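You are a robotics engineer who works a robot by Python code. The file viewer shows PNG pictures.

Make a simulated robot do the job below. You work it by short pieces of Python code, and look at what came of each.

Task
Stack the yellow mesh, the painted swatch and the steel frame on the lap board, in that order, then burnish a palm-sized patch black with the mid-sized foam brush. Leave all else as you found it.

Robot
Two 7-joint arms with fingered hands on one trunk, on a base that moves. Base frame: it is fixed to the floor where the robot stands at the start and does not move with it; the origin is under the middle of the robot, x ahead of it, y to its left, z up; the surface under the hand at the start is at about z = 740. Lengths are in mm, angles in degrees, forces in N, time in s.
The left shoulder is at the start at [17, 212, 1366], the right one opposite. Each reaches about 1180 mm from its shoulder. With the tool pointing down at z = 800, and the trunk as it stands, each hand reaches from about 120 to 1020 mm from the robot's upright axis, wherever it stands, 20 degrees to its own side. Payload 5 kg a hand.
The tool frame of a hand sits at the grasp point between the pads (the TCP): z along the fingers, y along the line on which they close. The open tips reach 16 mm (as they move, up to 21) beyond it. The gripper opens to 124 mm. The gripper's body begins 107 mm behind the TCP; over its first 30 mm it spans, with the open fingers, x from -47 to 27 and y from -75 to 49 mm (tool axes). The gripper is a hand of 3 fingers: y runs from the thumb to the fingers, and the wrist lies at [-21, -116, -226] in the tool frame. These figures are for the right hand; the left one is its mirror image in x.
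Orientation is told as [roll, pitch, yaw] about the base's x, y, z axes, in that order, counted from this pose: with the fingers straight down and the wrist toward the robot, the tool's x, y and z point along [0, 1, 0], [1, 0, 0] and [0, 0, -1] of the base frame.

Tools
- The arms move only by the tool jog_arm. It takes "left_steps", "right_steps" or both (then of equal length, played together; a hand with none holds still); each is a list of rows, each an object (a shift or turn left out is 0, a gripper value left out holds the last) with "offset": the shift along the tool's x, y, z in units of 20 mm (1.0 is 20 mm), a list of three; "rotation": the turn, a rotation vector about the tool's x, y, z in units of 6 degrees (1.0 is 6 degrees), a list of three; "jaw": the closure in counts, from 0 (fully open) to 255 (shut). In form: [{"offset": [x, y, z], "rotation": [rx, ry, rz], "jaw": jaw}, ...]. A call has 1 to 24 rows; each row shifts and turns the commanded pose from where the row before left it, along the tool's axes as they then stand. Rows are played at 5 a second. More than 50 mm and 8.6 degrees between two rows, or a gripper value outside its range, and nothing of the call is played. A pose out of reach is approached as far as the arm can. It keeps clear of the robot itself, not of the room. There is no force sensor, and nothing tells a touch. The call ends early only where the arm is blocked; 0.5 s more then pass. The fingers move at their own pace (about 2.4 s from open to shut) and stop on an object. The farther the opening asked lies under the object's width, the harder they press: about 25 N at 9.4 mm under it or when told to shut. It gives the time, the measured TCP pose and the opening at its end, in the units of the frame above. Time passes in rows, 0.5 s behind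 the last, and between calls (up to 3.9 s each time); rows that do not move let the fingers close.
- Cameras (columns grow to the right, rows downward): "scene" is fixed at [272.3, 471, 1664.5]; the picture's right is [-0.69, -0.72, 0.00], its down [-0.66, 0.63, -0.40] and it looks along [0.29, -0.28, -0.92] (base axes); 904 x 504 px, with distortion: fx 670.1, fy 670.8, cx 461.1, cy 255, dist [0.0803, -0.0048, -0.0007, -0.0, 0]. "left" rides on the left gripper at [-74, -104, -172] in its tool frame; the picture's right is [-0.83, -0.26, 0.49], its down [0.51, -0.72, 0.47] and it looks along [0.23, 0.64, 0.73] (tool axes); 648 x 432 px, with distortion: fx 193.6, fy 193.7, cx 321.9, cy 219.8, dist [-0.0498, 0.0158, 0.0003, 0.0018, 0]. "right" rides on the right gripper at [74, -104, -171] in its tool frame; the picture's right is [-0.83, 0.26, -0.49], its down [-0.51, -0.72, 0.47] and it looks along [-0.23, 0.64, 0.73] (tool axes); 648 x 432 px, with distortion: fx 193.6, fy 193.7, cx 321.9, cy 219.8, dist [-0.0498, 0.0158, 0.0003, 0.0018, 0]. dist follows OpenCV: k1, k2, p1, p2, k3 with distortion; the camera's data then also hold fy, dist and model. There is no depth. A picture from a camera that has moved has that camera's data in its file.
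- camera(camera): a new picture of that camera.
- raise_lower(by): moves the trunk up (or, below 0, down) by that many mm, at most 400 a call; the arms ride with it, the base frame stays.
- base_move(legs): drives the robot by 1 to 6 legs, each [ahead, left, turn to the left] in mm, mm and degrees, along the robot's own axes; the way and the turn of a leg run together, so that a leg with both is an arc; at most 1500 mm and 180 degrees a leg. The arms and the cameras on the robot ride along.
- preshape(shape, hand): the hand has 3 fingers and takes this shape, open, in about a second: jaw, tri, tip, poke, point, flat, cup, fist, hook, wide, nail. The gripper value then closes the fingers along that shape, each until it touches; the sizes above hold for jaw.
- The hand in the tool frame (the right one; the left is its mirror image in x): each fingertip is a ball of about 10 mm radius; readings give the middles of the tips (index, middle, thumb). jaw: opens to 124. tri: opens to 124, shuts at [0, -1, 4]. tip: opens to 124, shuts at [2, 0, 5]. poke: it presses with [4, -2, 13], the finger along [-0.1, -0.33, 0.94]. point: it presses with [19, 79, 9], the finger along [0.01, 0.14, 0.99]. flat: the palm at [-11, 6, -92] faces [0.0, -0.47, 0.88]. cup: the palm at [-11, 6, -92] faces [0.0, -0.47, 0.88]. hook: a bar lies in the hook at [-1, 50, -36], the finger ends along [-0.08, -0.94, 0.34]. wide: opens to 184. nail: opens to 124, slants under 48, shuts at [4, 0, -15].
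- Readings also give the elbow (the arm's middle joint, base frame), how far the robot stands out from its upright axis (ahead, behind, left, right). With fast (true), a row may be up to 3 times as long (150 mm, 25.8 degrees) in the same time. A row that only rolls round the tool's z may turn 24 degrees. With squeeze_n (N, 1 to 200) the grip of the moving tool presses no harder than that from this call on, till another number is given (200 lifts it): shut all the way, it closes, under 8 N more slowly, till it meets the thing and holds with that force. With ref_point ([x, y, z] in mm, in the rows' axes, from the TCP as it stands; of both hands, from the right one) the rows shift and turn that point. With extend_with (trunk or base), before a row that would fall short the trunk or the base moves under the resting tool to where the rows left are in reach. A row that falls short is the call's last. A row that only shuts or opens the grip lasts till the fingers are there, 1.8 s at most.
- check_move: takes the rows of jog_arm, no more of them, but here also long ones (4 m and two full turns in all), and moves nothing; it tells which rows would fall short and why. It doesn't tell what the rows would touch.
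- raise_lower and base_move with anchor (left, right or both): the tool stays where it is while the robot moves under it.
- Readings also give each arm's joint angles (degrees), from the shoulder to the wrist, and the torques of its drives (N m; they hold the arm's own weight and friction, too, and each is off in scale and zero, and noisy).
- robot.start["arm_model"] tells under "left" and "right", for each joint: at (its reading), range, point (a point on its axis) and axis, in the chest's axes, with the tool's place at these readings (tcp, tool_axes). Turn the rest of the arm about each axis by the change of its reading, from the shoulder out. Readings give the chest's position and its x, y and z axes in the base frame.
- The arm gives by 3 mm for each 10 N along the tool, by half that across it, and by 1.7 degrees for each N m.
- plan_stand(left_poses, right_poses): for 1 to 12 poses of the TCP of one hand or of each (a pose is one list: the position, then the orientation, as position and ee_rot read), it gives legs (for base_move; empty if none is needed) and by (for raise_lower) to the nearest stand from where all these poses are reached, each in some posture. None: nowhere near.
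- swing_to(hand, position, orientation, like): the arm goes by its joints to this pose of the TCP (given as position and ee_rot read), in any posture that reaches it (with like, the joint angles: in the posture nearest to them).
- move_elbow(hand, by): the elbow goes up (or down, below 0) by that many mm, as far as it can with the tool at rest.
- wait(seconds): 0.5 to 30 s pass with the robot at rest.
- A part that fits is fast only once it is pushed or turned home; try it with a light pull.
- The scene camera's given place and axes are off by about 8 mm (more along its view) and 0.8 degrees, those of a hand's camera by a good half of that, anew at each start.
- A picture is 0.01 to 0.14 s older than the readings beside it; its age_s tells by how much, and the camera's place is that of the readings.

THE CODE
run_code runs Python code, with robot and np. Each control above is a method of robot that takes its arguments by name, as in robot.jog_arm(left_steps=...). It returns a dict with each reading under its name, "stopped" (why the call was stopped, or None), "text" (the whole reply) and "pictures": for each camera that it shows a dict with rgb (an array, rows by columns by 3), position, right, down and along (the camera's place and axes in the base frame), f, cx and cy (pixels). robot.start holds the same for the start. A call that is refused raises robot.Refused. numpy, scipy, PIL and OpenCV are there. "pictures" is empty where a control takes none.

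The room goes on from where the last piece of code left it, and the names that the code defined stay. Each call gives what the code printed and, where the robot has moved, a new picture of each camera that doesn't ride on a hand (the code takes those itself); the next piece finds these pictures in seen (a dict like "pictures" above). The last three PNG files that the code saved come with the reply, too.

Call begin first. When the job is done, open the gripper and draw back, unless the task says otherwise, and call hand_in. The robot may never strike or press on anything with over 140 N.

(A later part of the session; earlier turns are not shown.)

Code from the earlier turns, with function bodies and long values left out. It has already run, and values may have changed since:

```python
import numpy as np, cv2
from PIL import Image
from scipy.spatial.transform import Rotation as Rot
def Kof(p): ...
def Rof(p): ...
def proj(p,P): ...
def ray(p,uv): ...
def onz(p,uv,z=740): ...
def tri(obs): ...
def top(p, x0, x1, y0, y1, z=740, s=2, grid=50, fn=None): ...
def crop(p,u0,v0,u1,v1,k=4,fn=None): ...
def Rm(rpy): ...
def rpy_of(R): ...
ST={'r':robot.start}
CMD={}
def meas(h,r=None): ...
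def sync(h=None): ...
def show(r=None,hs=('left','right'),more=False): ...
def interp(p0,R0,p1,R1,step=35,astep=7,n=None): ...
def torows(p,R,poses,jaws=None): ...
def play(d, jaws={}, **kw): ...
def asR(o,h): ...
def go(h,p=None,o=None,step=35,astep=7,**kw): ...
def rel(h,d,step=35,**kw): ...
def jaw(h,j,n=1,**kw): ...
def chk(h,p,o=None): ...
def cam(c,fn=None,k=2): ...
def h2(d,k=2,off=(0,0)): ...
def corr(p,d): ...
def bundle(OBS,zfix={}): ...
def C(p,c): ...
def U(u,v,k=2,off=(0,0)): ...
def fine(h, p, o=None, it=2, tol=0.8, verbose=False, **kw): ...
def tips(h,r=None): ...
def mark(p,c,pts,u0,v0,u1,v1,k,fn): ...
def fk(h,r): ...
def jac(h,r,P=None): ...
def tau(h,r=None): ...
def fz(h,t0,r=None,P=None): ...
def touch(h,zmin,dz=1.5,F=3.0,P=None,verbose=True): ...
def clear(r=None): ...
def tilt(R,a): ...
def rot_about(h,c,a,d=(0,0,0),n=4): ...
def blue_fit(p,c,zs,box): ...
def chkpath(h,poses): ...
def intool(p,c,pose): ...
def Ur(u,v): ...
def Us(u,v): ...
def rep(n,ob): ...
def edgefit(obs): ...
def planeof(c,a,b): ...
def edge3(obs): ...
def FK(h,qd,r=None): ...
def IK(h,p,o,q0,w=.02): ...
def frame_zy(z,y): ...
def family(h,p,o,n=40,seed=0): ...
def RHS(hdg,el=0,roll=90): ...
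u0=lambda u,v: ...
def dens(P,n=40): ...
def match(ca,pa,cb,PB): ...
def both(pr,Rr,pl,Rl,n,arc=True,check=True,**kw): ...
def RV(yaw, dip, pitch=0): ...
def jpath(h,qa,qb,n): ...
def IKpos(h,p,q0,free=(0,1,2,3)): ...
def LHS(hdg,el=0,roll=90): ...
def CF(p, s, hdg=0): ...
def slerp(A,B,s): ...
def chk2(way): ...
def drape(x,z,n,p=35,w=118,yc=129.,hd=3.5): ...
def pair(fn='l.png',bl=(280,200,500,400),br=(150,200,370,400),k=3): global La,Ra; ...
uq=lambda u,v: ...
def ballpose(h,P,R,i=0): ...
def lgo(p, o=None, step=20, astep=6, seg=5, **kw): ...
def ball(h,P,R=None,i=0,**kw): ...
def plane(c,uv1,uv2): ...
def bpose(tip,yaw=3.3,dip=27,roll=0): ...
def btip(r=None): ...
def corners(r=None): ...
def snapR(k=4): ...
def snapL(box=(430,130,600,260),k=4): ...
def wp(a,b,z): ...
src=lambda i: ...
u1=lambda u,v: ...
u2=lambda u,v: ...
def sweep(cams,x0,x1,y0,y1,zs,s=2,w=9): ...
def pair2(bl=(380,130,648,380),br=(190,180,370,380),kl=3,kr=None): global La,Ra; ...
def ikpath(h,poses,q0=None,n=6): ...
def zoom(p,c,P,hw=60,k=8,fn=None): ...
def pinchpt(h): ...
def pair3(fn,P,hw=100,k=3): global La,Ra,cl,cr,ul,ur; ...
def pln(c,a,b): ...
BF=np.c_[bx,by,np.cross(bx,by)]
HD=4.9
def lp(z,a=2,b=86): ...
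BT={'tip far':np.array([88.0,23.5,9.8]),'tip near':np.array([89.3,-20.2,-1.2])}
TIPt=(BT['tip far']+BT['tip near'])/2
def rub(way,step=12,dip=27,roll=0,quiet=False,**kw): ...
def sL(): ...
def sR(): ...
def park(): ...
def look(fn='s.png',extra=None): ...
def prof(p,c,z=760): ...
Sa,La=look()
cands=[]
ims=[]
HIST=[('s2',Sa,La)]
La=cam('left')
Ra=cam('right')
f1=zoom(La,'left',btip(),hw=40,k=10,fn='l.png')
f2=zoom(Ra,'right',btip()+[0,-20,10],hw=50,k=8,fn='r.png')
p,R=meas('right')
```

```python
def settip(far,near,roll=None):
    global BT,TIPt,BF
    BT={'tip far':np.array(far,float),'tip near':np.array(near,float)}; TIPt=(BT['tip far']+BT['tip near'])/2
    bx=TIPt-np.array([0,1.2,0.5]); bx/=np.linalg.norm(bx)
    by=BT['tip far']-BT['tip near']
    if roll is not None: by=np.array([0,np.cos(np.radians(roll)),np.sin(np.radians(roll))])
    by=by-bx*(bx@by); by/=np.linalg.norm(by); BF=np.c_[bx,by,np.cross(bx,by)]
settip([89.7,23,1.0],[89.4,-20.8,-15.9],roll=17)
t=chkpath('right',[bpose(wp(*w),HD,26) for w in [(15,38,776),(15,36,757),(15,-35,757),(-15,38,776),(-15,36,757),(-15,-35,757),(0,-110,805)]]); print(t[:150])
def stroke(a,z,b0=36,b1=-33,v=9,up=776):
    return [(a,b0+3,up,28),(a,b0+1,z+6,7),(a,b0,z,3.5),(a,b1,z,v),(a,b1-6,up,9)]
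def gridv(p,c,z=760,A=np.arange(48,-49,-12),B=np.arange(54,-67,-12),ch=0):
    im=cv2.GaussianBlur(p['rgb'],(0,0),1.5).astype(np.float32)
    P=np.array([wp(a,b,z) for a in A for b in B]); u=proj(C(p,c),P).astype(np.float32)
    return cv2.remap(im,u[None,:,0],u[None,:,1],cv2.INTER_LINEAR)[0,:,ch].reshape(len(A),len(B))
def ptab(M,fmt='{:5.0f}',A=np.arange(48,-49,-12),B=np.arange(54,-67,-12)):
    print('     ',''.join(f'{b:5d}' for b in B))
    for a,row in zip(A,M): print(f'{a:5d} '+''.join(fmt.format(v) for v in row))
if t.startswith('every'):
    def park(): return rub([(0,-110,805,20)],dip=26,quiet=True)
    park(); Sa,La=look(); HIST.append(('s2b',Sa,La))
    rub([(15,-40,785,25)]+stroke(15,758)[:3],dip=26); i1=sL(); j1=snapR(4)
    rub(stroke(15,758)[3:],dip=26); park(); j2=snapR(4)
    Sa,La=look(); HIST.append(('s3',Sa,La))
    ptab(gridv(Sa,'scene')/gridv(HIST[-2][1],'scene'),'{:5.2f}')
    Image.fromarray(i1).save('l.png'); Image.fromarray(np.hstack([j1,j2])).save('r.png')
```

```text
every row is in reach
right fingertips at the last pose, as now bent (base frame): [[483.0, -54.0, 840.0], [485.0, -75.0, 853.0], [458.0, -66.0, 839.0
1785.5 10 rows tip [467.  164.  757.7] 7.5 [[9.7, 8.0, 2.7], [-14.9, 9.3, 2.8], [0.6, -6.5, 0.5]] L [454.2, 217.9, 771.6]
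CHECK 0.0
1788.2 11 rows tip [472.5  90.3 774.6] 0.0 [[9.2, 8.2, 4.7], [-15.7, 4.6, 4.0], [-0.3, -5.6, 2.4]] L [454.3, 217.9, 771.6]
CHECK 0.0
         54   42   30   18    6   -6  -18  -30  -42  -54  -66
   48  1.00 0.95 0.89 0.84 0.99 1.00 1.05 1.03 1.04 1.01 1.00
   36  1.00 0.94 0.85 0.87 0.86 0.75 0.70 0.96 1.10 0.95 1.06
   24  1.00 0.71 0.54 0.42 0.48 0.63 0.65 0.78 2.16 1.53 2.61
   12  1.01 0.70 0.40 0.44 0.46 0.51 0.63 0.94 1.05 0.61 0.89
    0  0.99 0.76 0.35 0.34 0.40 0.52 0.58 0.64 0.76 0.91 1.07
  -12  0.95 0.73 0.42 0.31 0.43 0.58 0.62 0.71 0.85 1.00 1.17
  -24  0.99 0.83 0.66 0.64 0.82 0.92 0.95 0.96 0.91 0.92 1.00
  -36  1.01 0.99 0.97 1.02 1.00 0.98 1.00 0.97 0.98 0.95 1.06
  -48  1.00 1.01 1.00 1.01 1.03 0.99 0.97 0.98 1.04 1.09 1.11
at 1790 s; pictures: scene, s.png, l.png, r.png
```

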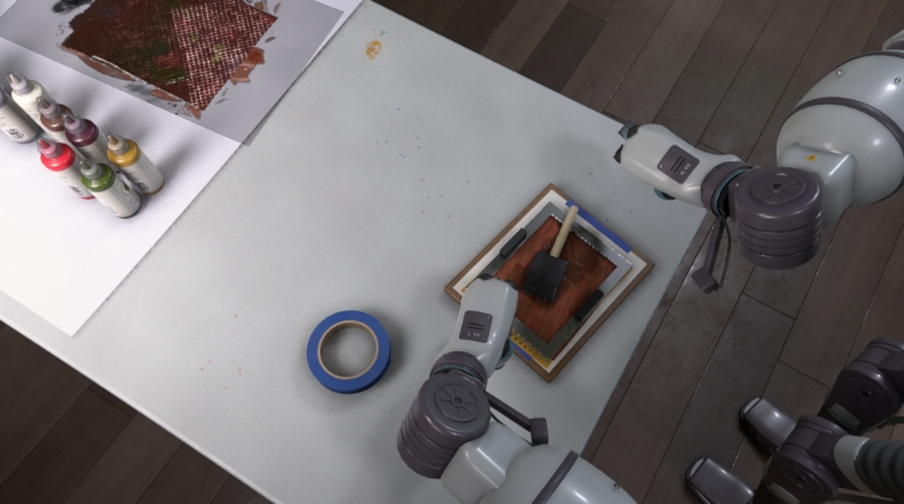

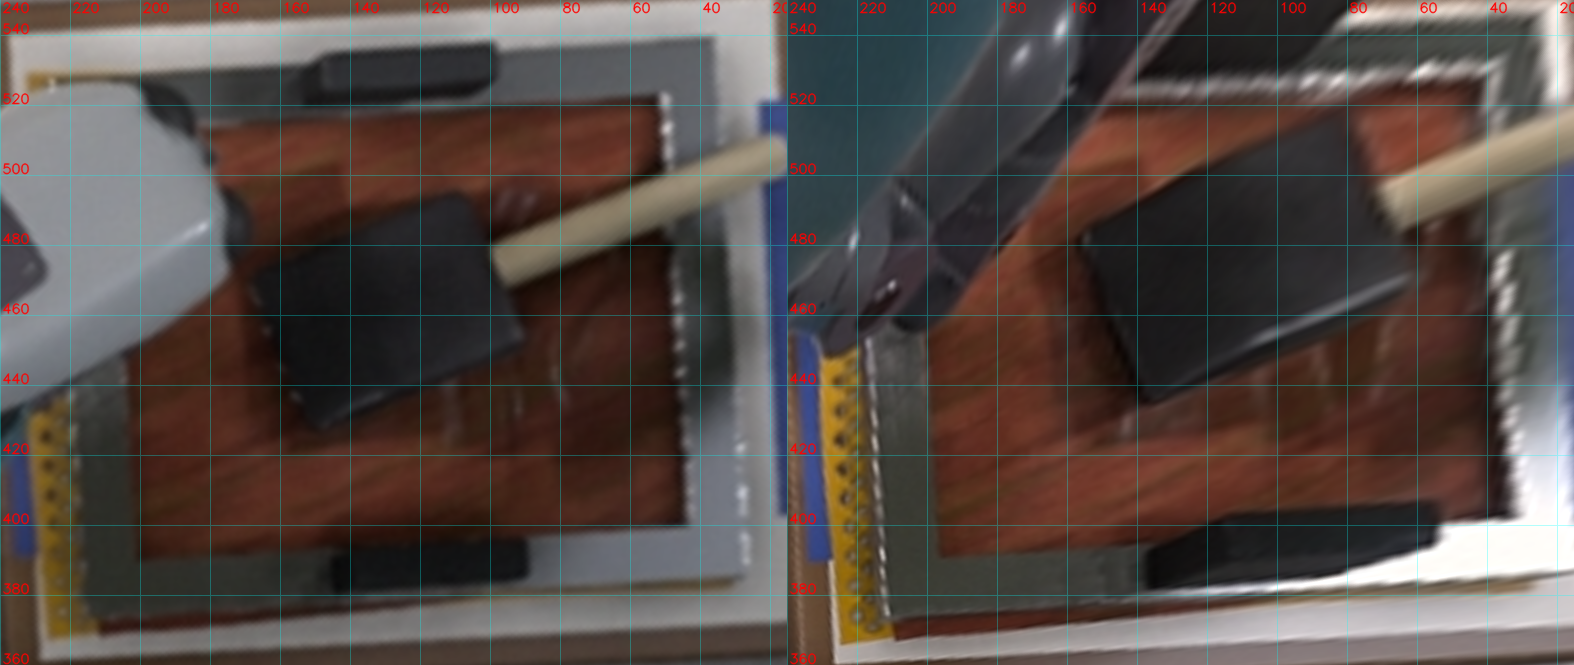

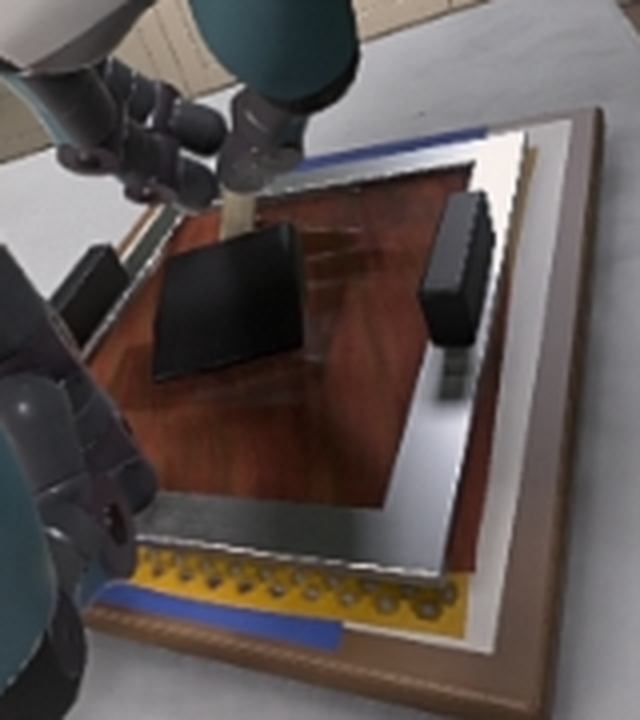

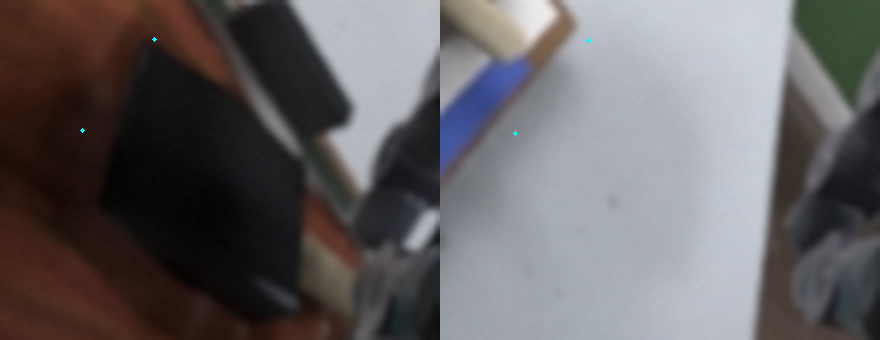

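```python
rel('left',[0,0,8],step=2); rel('left',[0,0,30],step=8)
jaw('right',170,2)
go('right',(505,-40,860),RV(15,0,0),step=15,astep=4); show(more=True)
La=cam('left'); Ra=cam('right'); Sa=cam('scene')
Pb=np.array([478,90,770.])
f1=zoom(La,'left',Pb,hw=55,k=9,fn='l.png'); f2=zoom(Ra,'right',Pb+[0,-10,0],hw=110,k=5,fn='r.png'); f3=zoom(Sa,'scene',Pb,hw=62,k=8,fn='s.png')
```

```text
left [453.3, 215.8, 803.4] [-10.1, -19.8, -50.2] w 0.1 poke err [ 1.  -2.7 -0.3]
   q [4.9, 36.9, 9.0, 95.9, 91.1, -69.3, -61.1] tau [11.55, 24.1, 8.88, 11.64, 1.42, 0.26, 0.11] elb [-55.0, 347.8, 976.7] tips [[-5.2, 0.7, 4.3], [12.9, -4.0, -57.2], [-7.7, -4.6, -50.3]]
right [504.4, -39.1, 860.4] [-0.5, 0.1, 15.4] w 40.4 jaw err [-0.6  0.9  0.4]
   q [52.2, 20.1, -68.9, 109.2, 14.0, -83.4, 57.2] tau [37.76, -6.59, 10.94, 10.6, -1.5, 0.45, -0.24] elb [258.3, -499.5, 1013.2] tips [[9.6, 30.1, 5.0], [-16.6, 29.8, 6.1], [-1.0, -32.0, 3.8]]
left (298, 162) 9
right (104, 125) 5
scene (493, 185) 8
at 1796 s; pictures: scene, l.png, r.png, s.png
```

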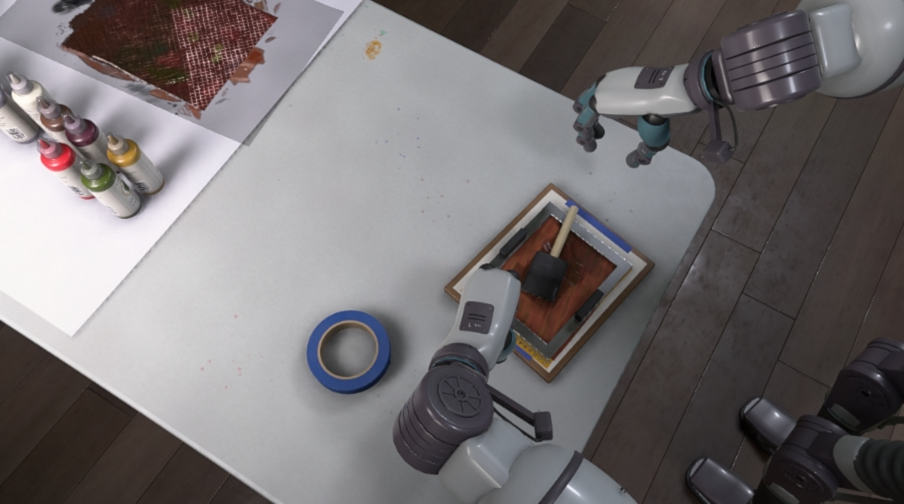

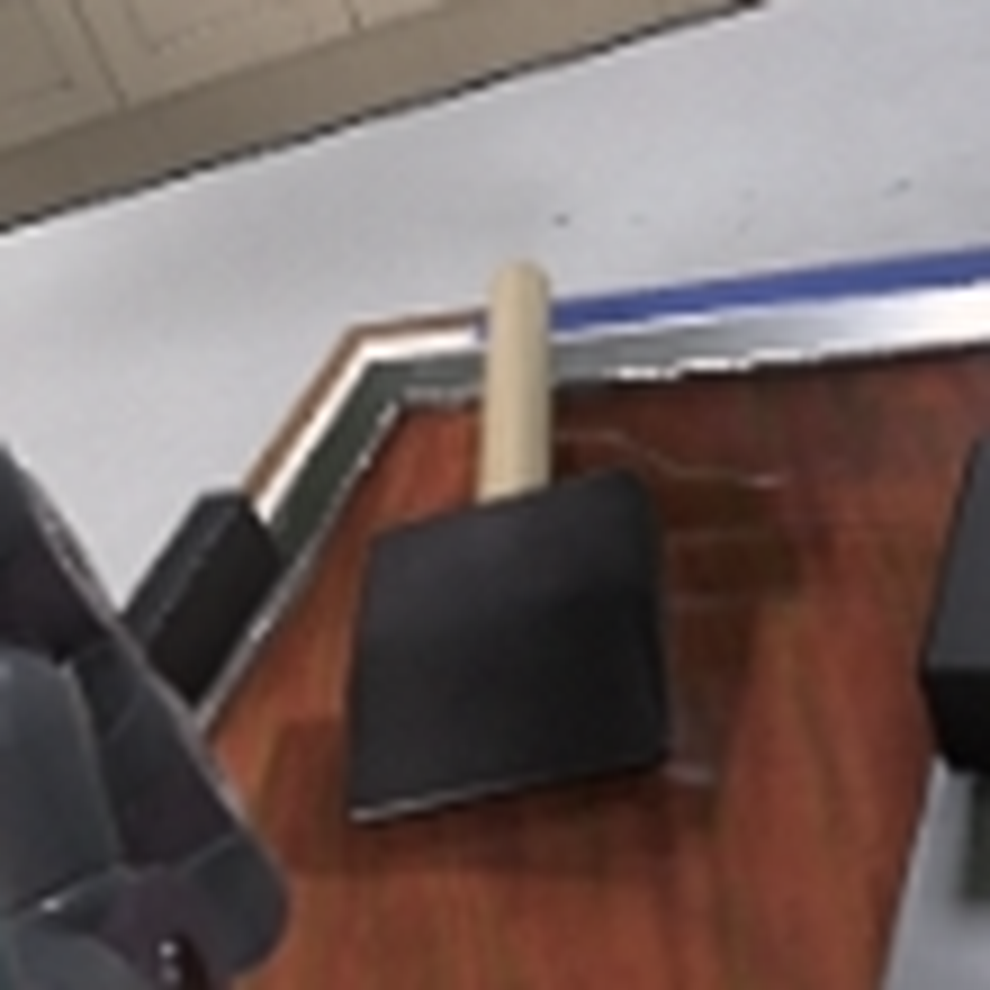

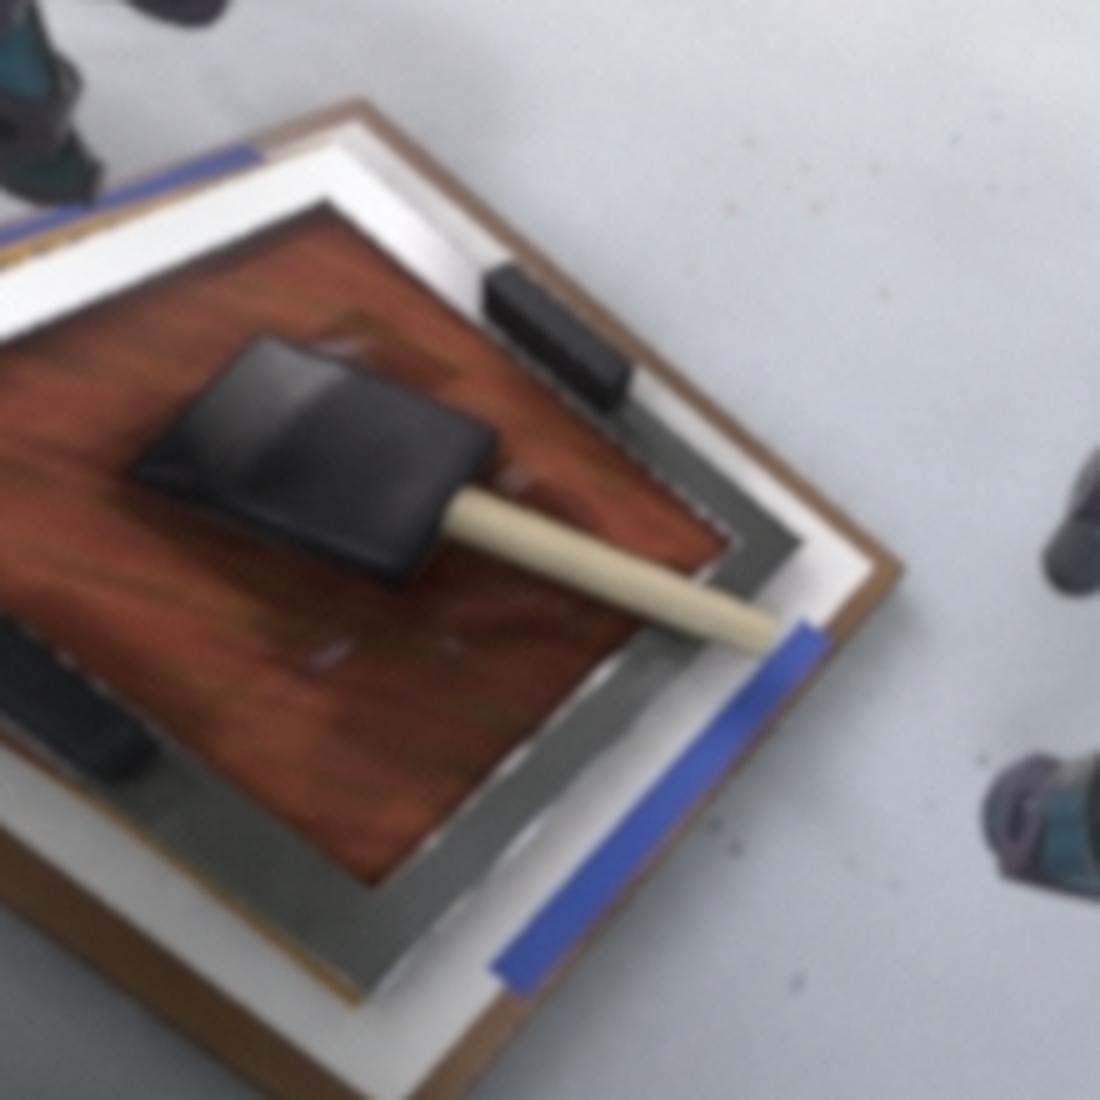

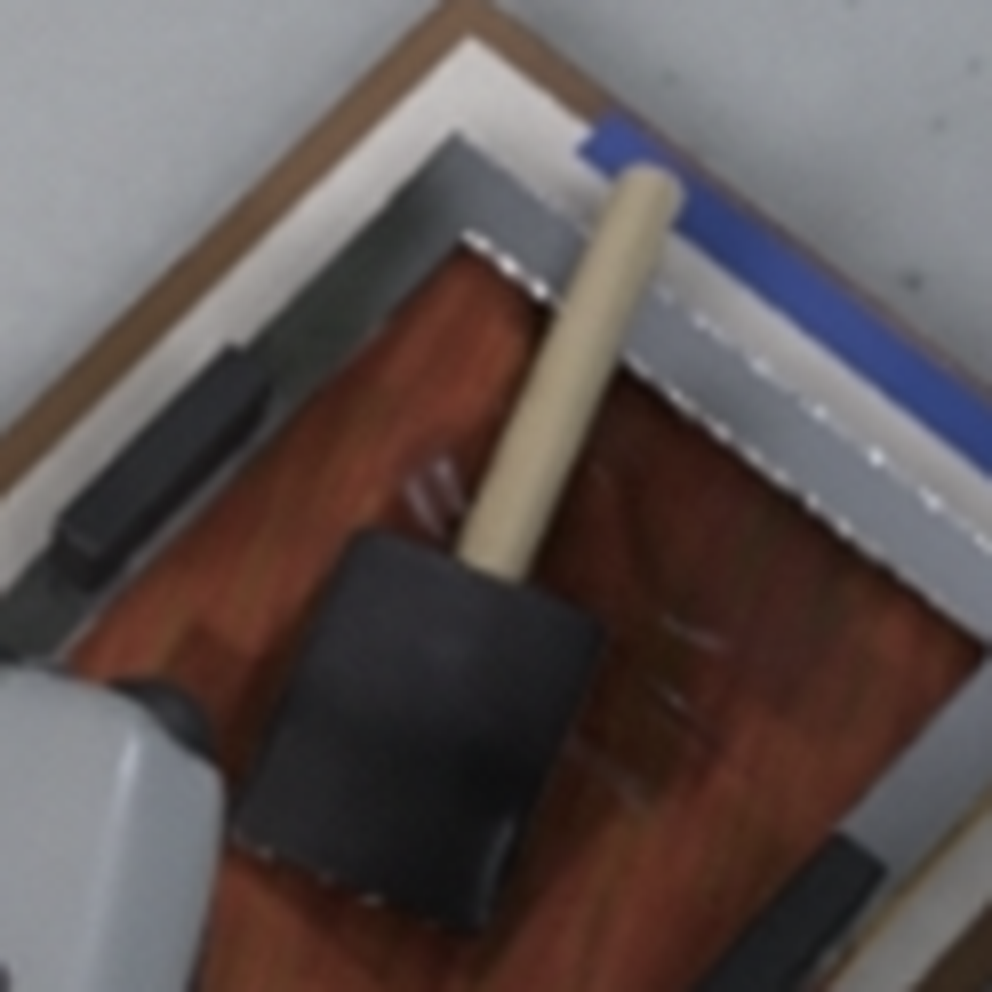

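```python
cl,cr,cs=C(La,'left'),C(Ra,'right'),C(Sa,'scene')
Q={}
for nm,a,b,c_ in [('tipF',(352,818),(266,337),(236,840)),('tipN',(668,760),(130,472),(484,926)),('backF',(372,540),(497,437),(358,532)),('backN',(632,470),(390,562),(606,626)),('end',(521,268),(775,642),(655,175))]:
    X_=tri([(cl,f1(*a)),(cr,f2(*b)),(cs,f3(*c_))]); Q[nm]=X_[0]; print(nm,X_[0].round(1),X_[1])
tc=(Q['tipF']+Q['tipN'])/2; bc=(Q['backF']+Q['backN'])/2
print('w',np.linalg.norm(Q['tipF']-Q['tipN']),np.linalg.norm(Q['backF']-Q['backN']),'len',np.linalg.norm(tc-bc),'total',np.linalg.norm(tc-Q['end']))
d=tc-Q['end']; print('heading',np.degrees(np.arctan2(d[1],d[0]))-90,'pitch',np.degrees(np.arcsin(d[2]/np.linalg.norm(d))))
```

```text
tipF [466.9 170.7 773.2] [array([0.1, 1. ]), array([-0.9, -0.2]), array([ 0.4, -1.3])]
tipN [424.5 152.9 773.4] [array([-0.9,  0. ]), array([-0.3,  0.5]), array([0.4, 0.2])]
backF [489.7 114.  778.3] [array([0.3, 1.2]), array([ 0.4, -1.5]), array([ 1.6, -0.6])]
backN [446.4  98.7 781.9] [array([-0.5,  0.4]), array([-0.1, -0.1]), array([ 0.7, -0. ])]
end [501.5  21.5 775.6] [array([-0.3,  0.8]), array([ 0.2, -1.1]), array([ 1.9, -0.2])]
w 46.03064189310857 46.04440011518009 len 60.1569383707539 total 150.96862371289325
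heading 21.668952983101022 pitch -0.8797695151957222
at 1796 s; pictures: none, as the robot has not moved
```

```python
RL2=Rot.from_euler('z',-55,degrees=True).as_matrix()@Rm([-5,-35,0])
r=lgo((465,275,825),RL2,step=12,astep=4,seg=3); clear()
r=jaw('right',138,2); print(r['right_width'],r['right_fingertips'])
uu=(Q['end']-tc); uu[2]=0; uu/=np.linalg.norm(uu)
RG3=RV(21.7,-6,0)
tt=np.array(r['right_fingertips']); mid=(0.64*tt[0]+0.36*tt[1]+tt[2])/2; print(mid)
G3=tc+uu*37.5; G3[2]=774.0; PG3=G3-RG3@mid; print(PG3)
t=chkpath('right',[(PG3+[0,0,70],RG3),(PG3,RG3)]); print(t[:260])
if t.startswith('every'):
    go('right',PG3+[0,0,70],RG3,step=18,astep=4); fine('right',PG3+[0,0,24],RG3,step=10); show(more=True)
    La=cam('left'); Ra=cam('right'); Sa=cam('scene')
    f1=zoom(La,'left',G3+[0,0,10],hw=55,k=9,fn='l.png'); f2=zoom(Ra,'right',G3,hw=80,k=6,fn='r.png')
```

```text
left elbow [-47.7 333.3 966.2]  right elbow [ 258.3 -499.5 1013.2] 
54.4 [[8.9, 38.3, 4.5], [-15.7, 38.4, 5.5], [0.1, -39.0, 3.9]]
[ 0.07 -0.33  4.38]
[460.08 126.59 778.35]
every row is in reach
right fingertips at the last pose, as now bent (base frame): [[490.0, 149.0, 774.0], [500.0, 126.0, 771.0], [422.0, 112.0, 774.0]]
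left [465.1, 272.7, 826.9] [-5.3, -35.0, -54.7] w 0.1 poke err [ 0.1 -2.3  1.9]
   q [6.8, 34.3, 17.1, 85.6, 105.8, -76.6, -80.4] tau [11.7, 25.76, 8.34, 11.93, 1.75, -0.04, 0.2] elb [-47.7, 333.3, 966.2] tips [[-5.2, 0.7, 4.3], [12.9, -4.0, -57.2], [-7.7, -4.6, -50.3]]
right [459.9, 126.2, 802.4] [6.5, -0.3, 21.6] w 54.6 jaw err [-0.2 -0.4  0.1]
   q [49.2, 5.9, -74.3, 95.6, 9.6, -73.5, 59.5] tau [36.82, -17.21, 9.75, 11.24, -1.2, 0.7, -0.23] elb [246.7, -381.9, 980.6] tips [[8.9, 38.3, 4.5], [-15.7, 38.4, 5.5], [0.1, -39.0, 3.9]]
left (326, 171) 9
right (230, 188) 6
at 1804 s; pictures: scene, l.png, r.png
```

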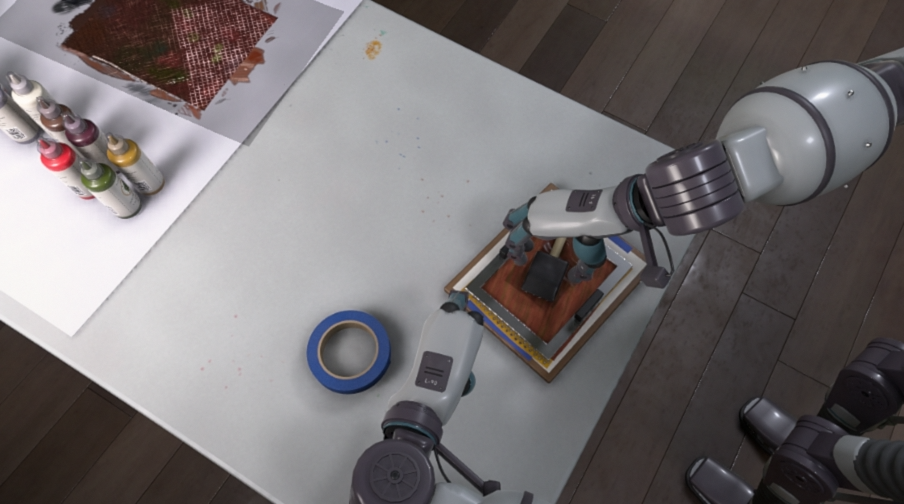

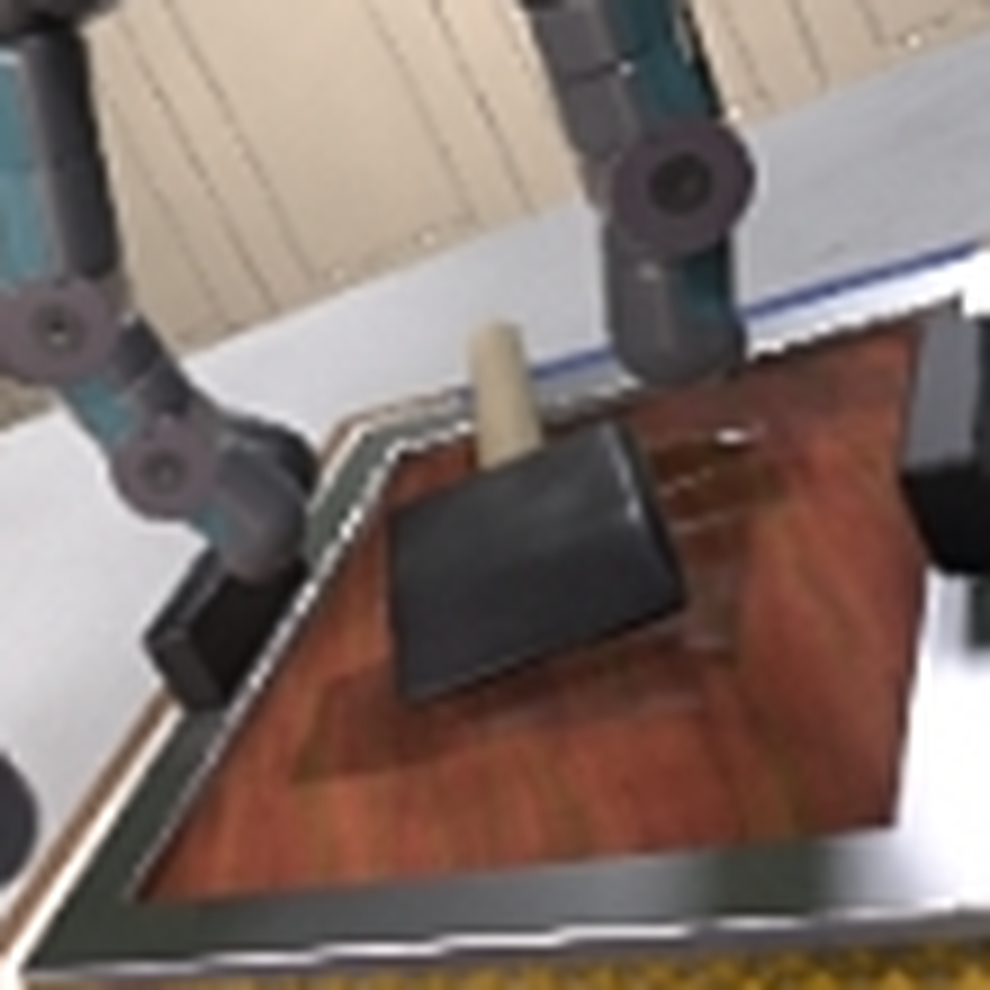

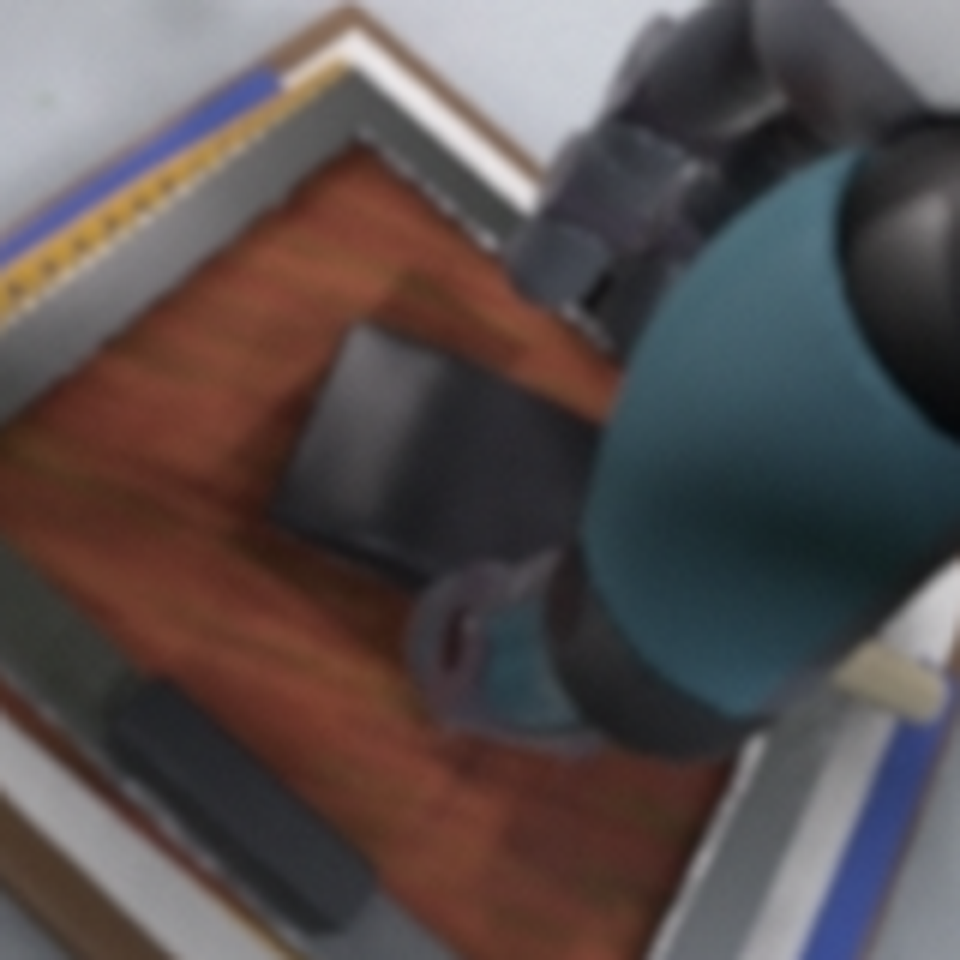

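```python
cl,cr=C(La,'left'),C(Ra,'right'); p,R=meas('right')
TT=[]
for nm,a,b in [('tipF',(405,703),(360,325)),('tipN',(688,603),(272,515))]:
    X_=tri([(cl,f1(*a)),(cr,f2(*b))]); TT.append(X_[0]); print(nm,X_[0].round(1),X_[1],(RG3.T@(X_[0]-PG3)).round(1))
r=jaw('right',147,2); print(r['right_width'],r['right_fingertips'])
```

```text
tipF [467.3 169.9 772.6] [array([0.5, 0.1]), array([ 0.3, -0.5])] [36.8 22.7  9.7]
tipN [423.6 152.7 773.1] [array([-0.1, -0. ]), array([-0.1,  0.1])] [ 37.  -24.2   9.1]
53.5 [[9.4, 36.1, 5.7], [-16.4, 35.9, 5.3], [-0.7, -37.1, 4.3]]
at 1805 s; pictures: scene
```

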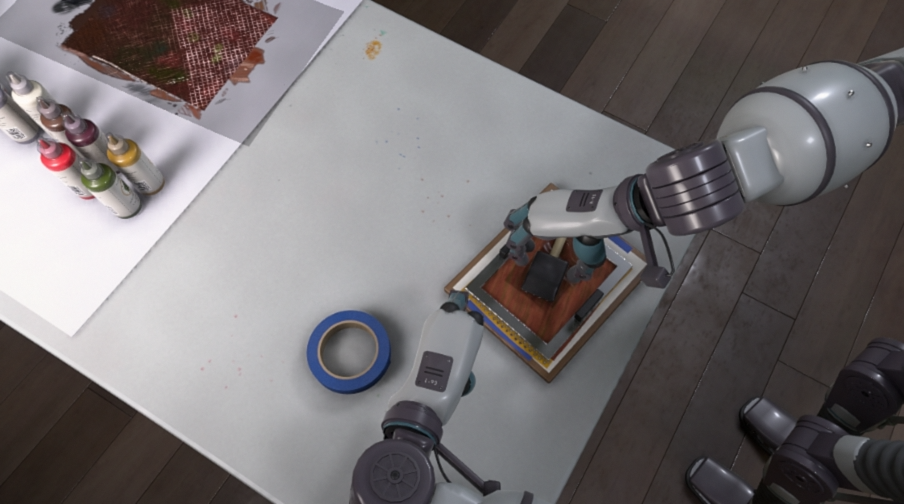

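```python
def zL(P,hw=55,k=6):
    pl=cam('left'); u=proj(C(pl,'left'),P)[0].astype(int); return np.array(crop(pl,u[0]-hw,u[1]-hw,u[0]+hw,u[1]+hw,k))
PG3=PG3-0.7*RG3[:,1]
fine('right',PG3+[0,0,10],RG3,step=5); i0=zL(G3); t0=tau('right')
fine('right',PG3,RG3,step=3,it=1); i1=zL(G3); print(fz('right',t0)); show(hs=('right',),more=True); print(tips('right').round(1))
Image.fromarray(np.hstack([i0,i1])).save('l.png')
Ra=cam('right'); f2=zoom(Ra,'right',G3,hw=80,k=6,fn='r.png')
```

```text
-0.7339116846822995
right [459.1, 126.4, 774.3] [5.7, 0.1, 21.6] w 52.1 jaw err [-0.3  0.1 -4. ]
   q [48.5, 5.8, -75.5, 93.2, 8.5, -71.6, 59.9] tau [36.65, -17.7, 10.23, 11.29, -1.49, 0.52, -0.38] elb [241.8, -382.5, 974.4] tips [[9.4, 36.1, 5.7], [-15.1, 35.3, 6.3], [-0.7, -37.1, 4.3]]
[[489.  148.9 769.5]
 [497.2 126.  766.5]
 [424.7 112.5 770. ]]
right (239, 178) 6
at 1809 s; pictures: scene, l.png, r.png
```

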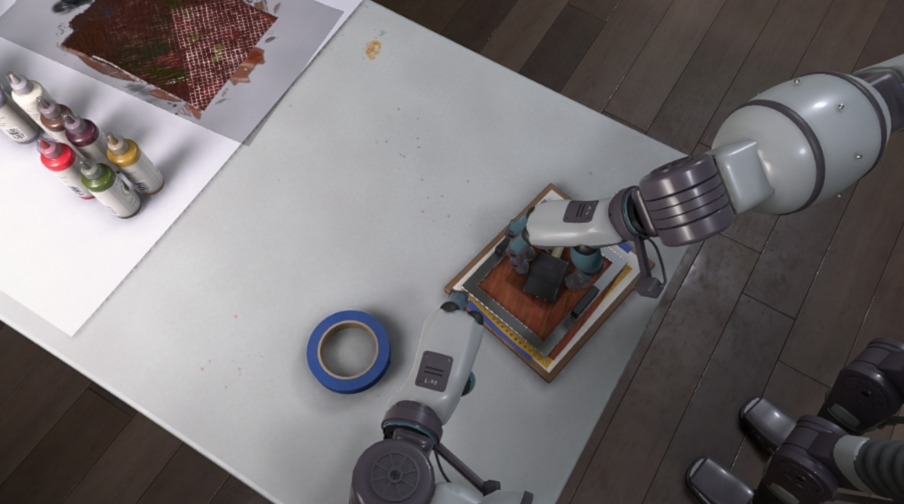

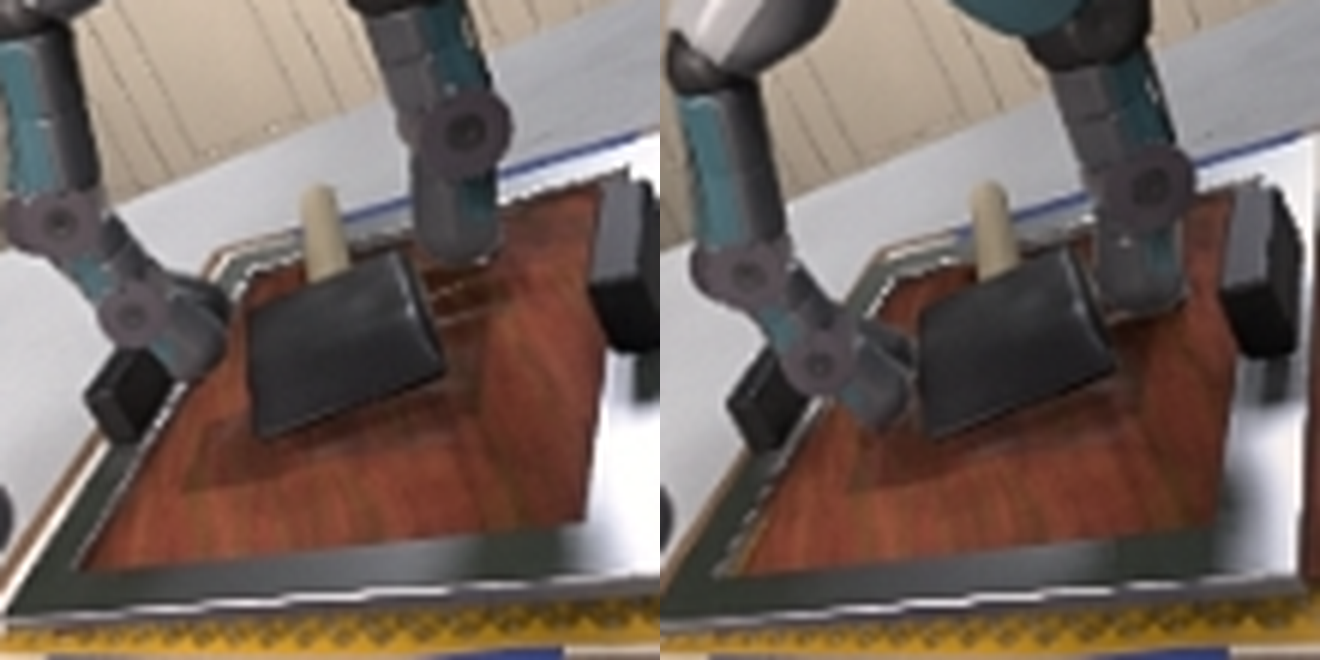

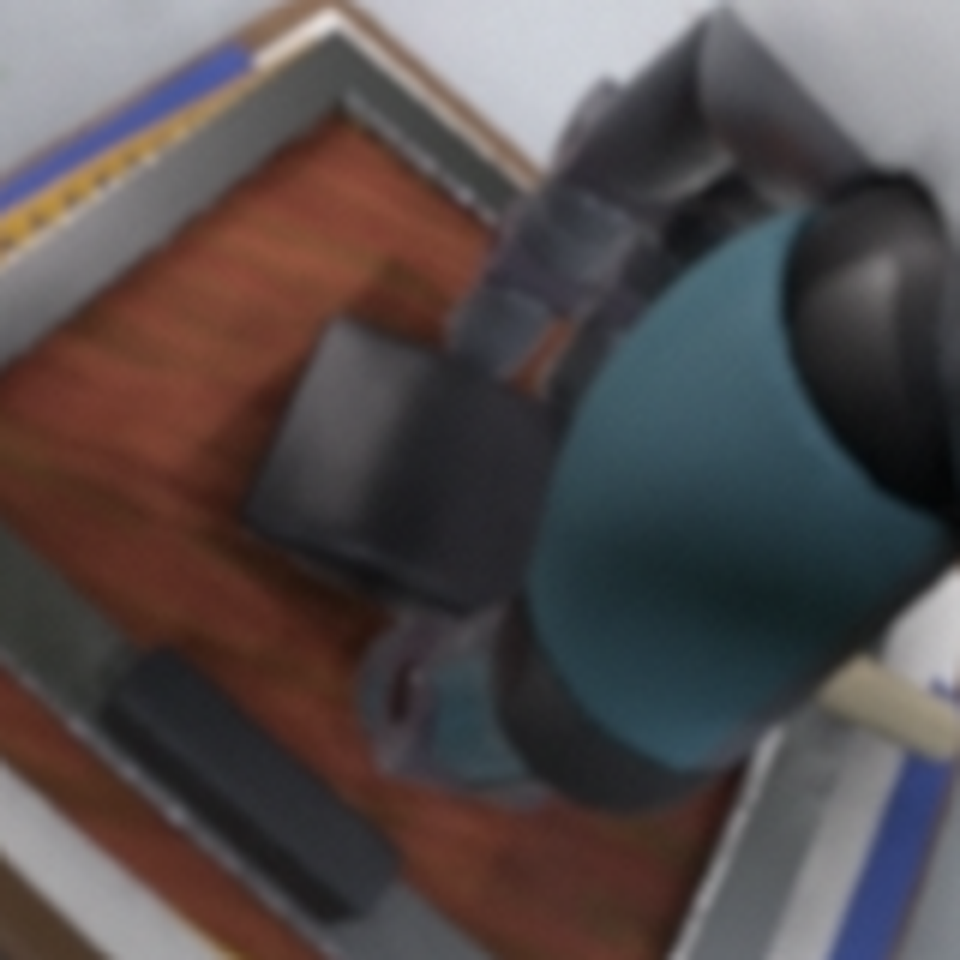

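```python
ST['r']=robot.wait(seconds=0.5); sync('right'); print(CMD['right'][0])
go('right',PG3,RG3,step=2); ST['r']=robot.wait(seconds=0.5); show(hs=('right',)); print(tips('right').round(1))
i1=zL(G3,k=9); Image.fromarray(i1).save('l.png')
```

```text
[458.1 126.2 775.8]
right [459.1, 126.1, 777.2] [6.4, 0.2, 21.8] w 53.1 jaw err [-0.3 -0.2 -1.1]
[[488.9 148.8 772.5]
 [498.1 125.4 769.6]
 [424.7 112.1 773. ]]
at 1811 s; pictures: scene, l.png
```

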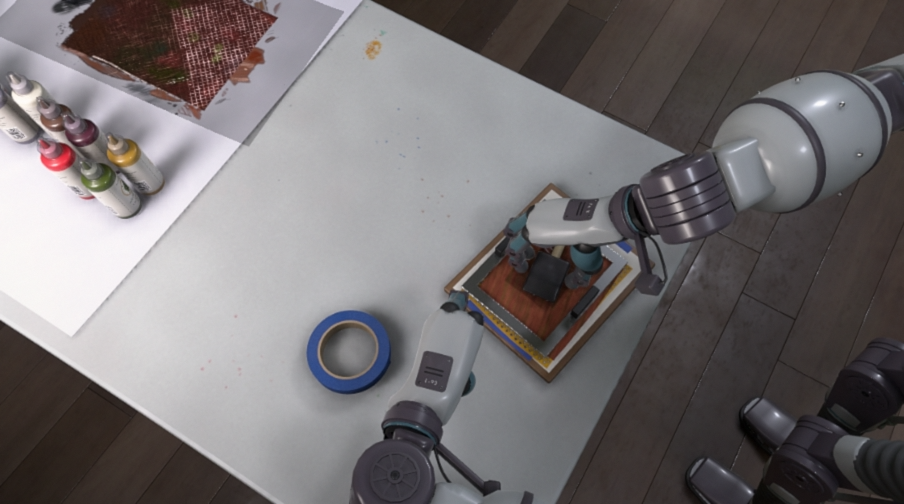

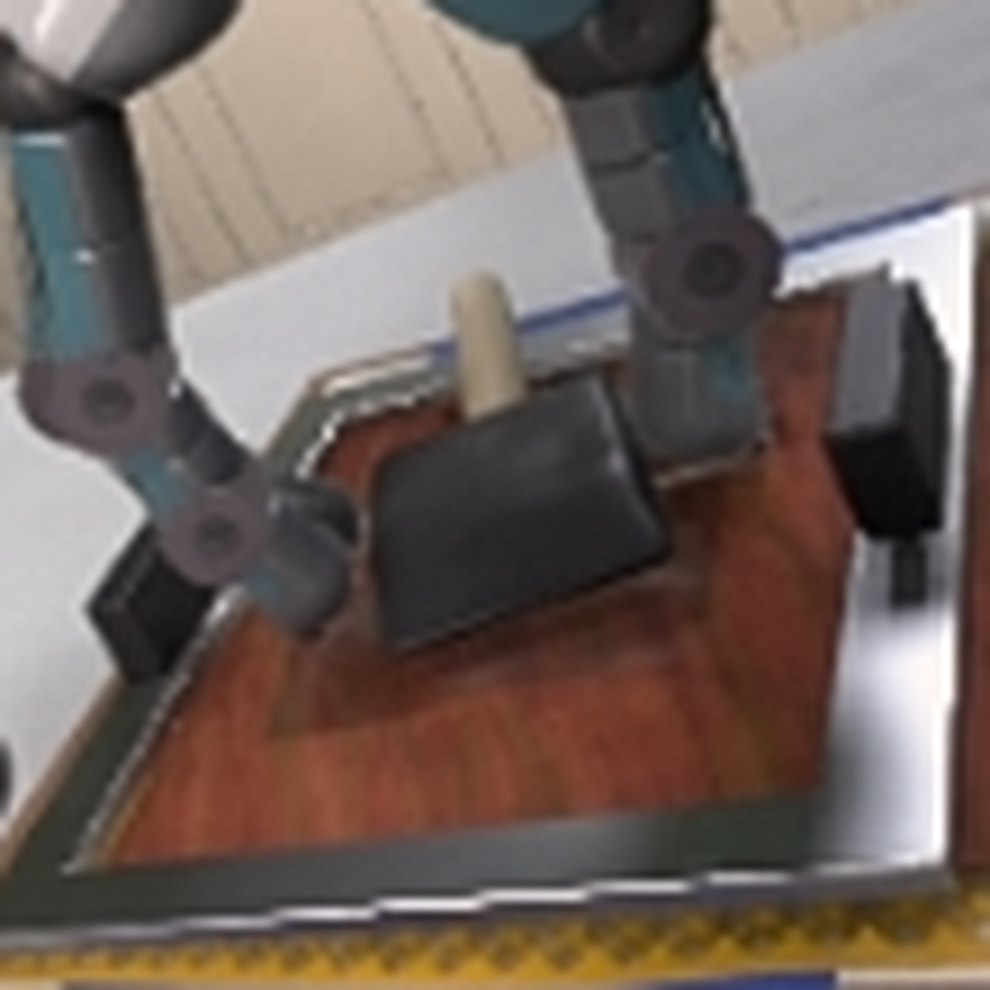

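```python
rel('right',[0,0,1.2],step=2); print(tips('right').round(1))
r=jaw('right',200,3,squeeze_n=10); print(r['right_width'],r['right_fingertips'],tips('right').round(1)); i0=zL(G3)
r=jaw('right',255,3,squeeze_n=22); print(r['right_width'],r['right_fingertips'])
r=rel('right',[-1,0,12],step=3); print(r['right_width'],r['right_fingertips']); i1=zL(G3)
r=ST['r']=robot.wait(seconds=10); print(r['right_width'],r['right_fingertips']); i2=zL(G3)
Image.fromarray(np.hstack([i0,i1,i2])).resize((1650,550),Image.LANCZOS).save('l.png')
```

```text
[[489.5 148.9 774.8]
 [498.5 124.9 772.3]
 [425.2 112.4 775. ]]
44.4 [[9.1, 31.0, 4.5], [-14.8, 31.0, 4.6], [0.2, -32.8, 3.2]] [[484.6 146.9 775.6]
 [493.4 124.8 772.8]
 [428.7 114.8 776. ]]
42.5 [[8.5, 29.9, 4.6], [-16.1, 31.2, 4.6], [0.2, -32.8, 3.2]]
42.6 [[8.5, 29.9, 4.6], [-16.1, 31.2, 4.6], [0.2, -32.8, 3.2]]
41.2 [[8.3, 29.6, 5.1], [-14.9, 30.6, 4.3], [0.6, -33.1, 4.3]]
at 1825 s; pictures: scene, l.png
```

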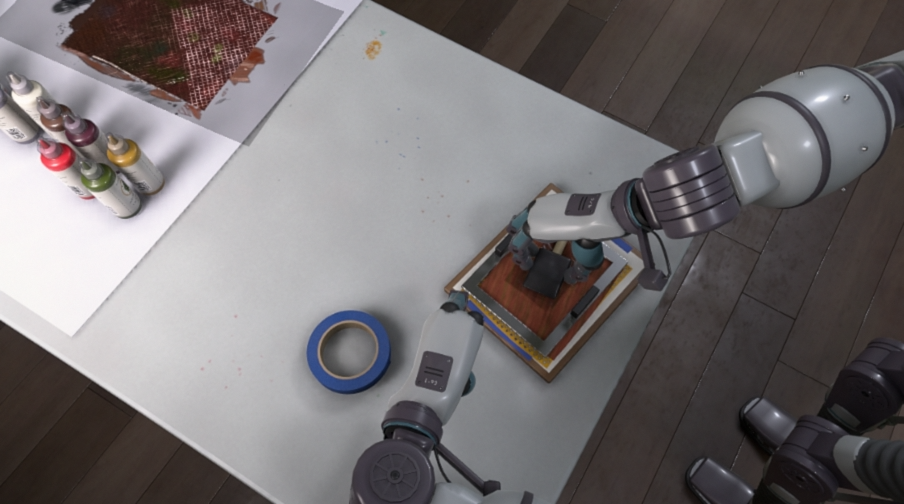

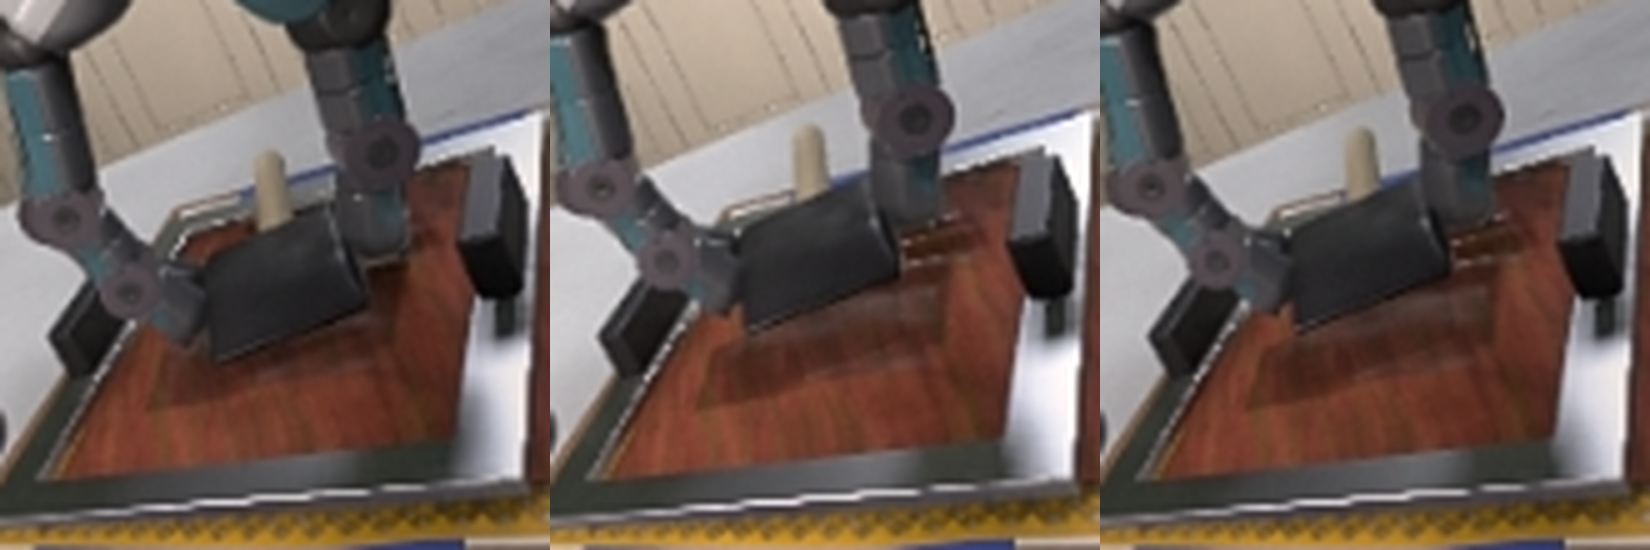

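```python
r=rel('right',[0,0,25],step=6); r=ST['r']=robot.wait(seconds=5); print(r['right_width'],r['right_fingertips'])
La=cam('left'); Ra=cam('right'); Sa=cam('scene'); Pq=meas('right')[0]
f1=zoom(La,'left',Pq,hw=55,k=9,fn='l.png'); f2=zoom(Ra,'right',Pq+[8,-20,0],hw=80,k=6,fn='r.png'); f3=zoom(Sa,'scene',Pq+[8,-20,0],hw=62,k=8,fn='s.png')
```

```text
41.2 [[8.3, 29.6, 5.1], [-14.9, 30.6, 4.3], [0.6, -33.1, 4.3]]
left (318, 155) 9
right (257, 188) 6
scene (495, 184) 8
at 1831 s; pictures: scene, l.png, r.png, s.png
```

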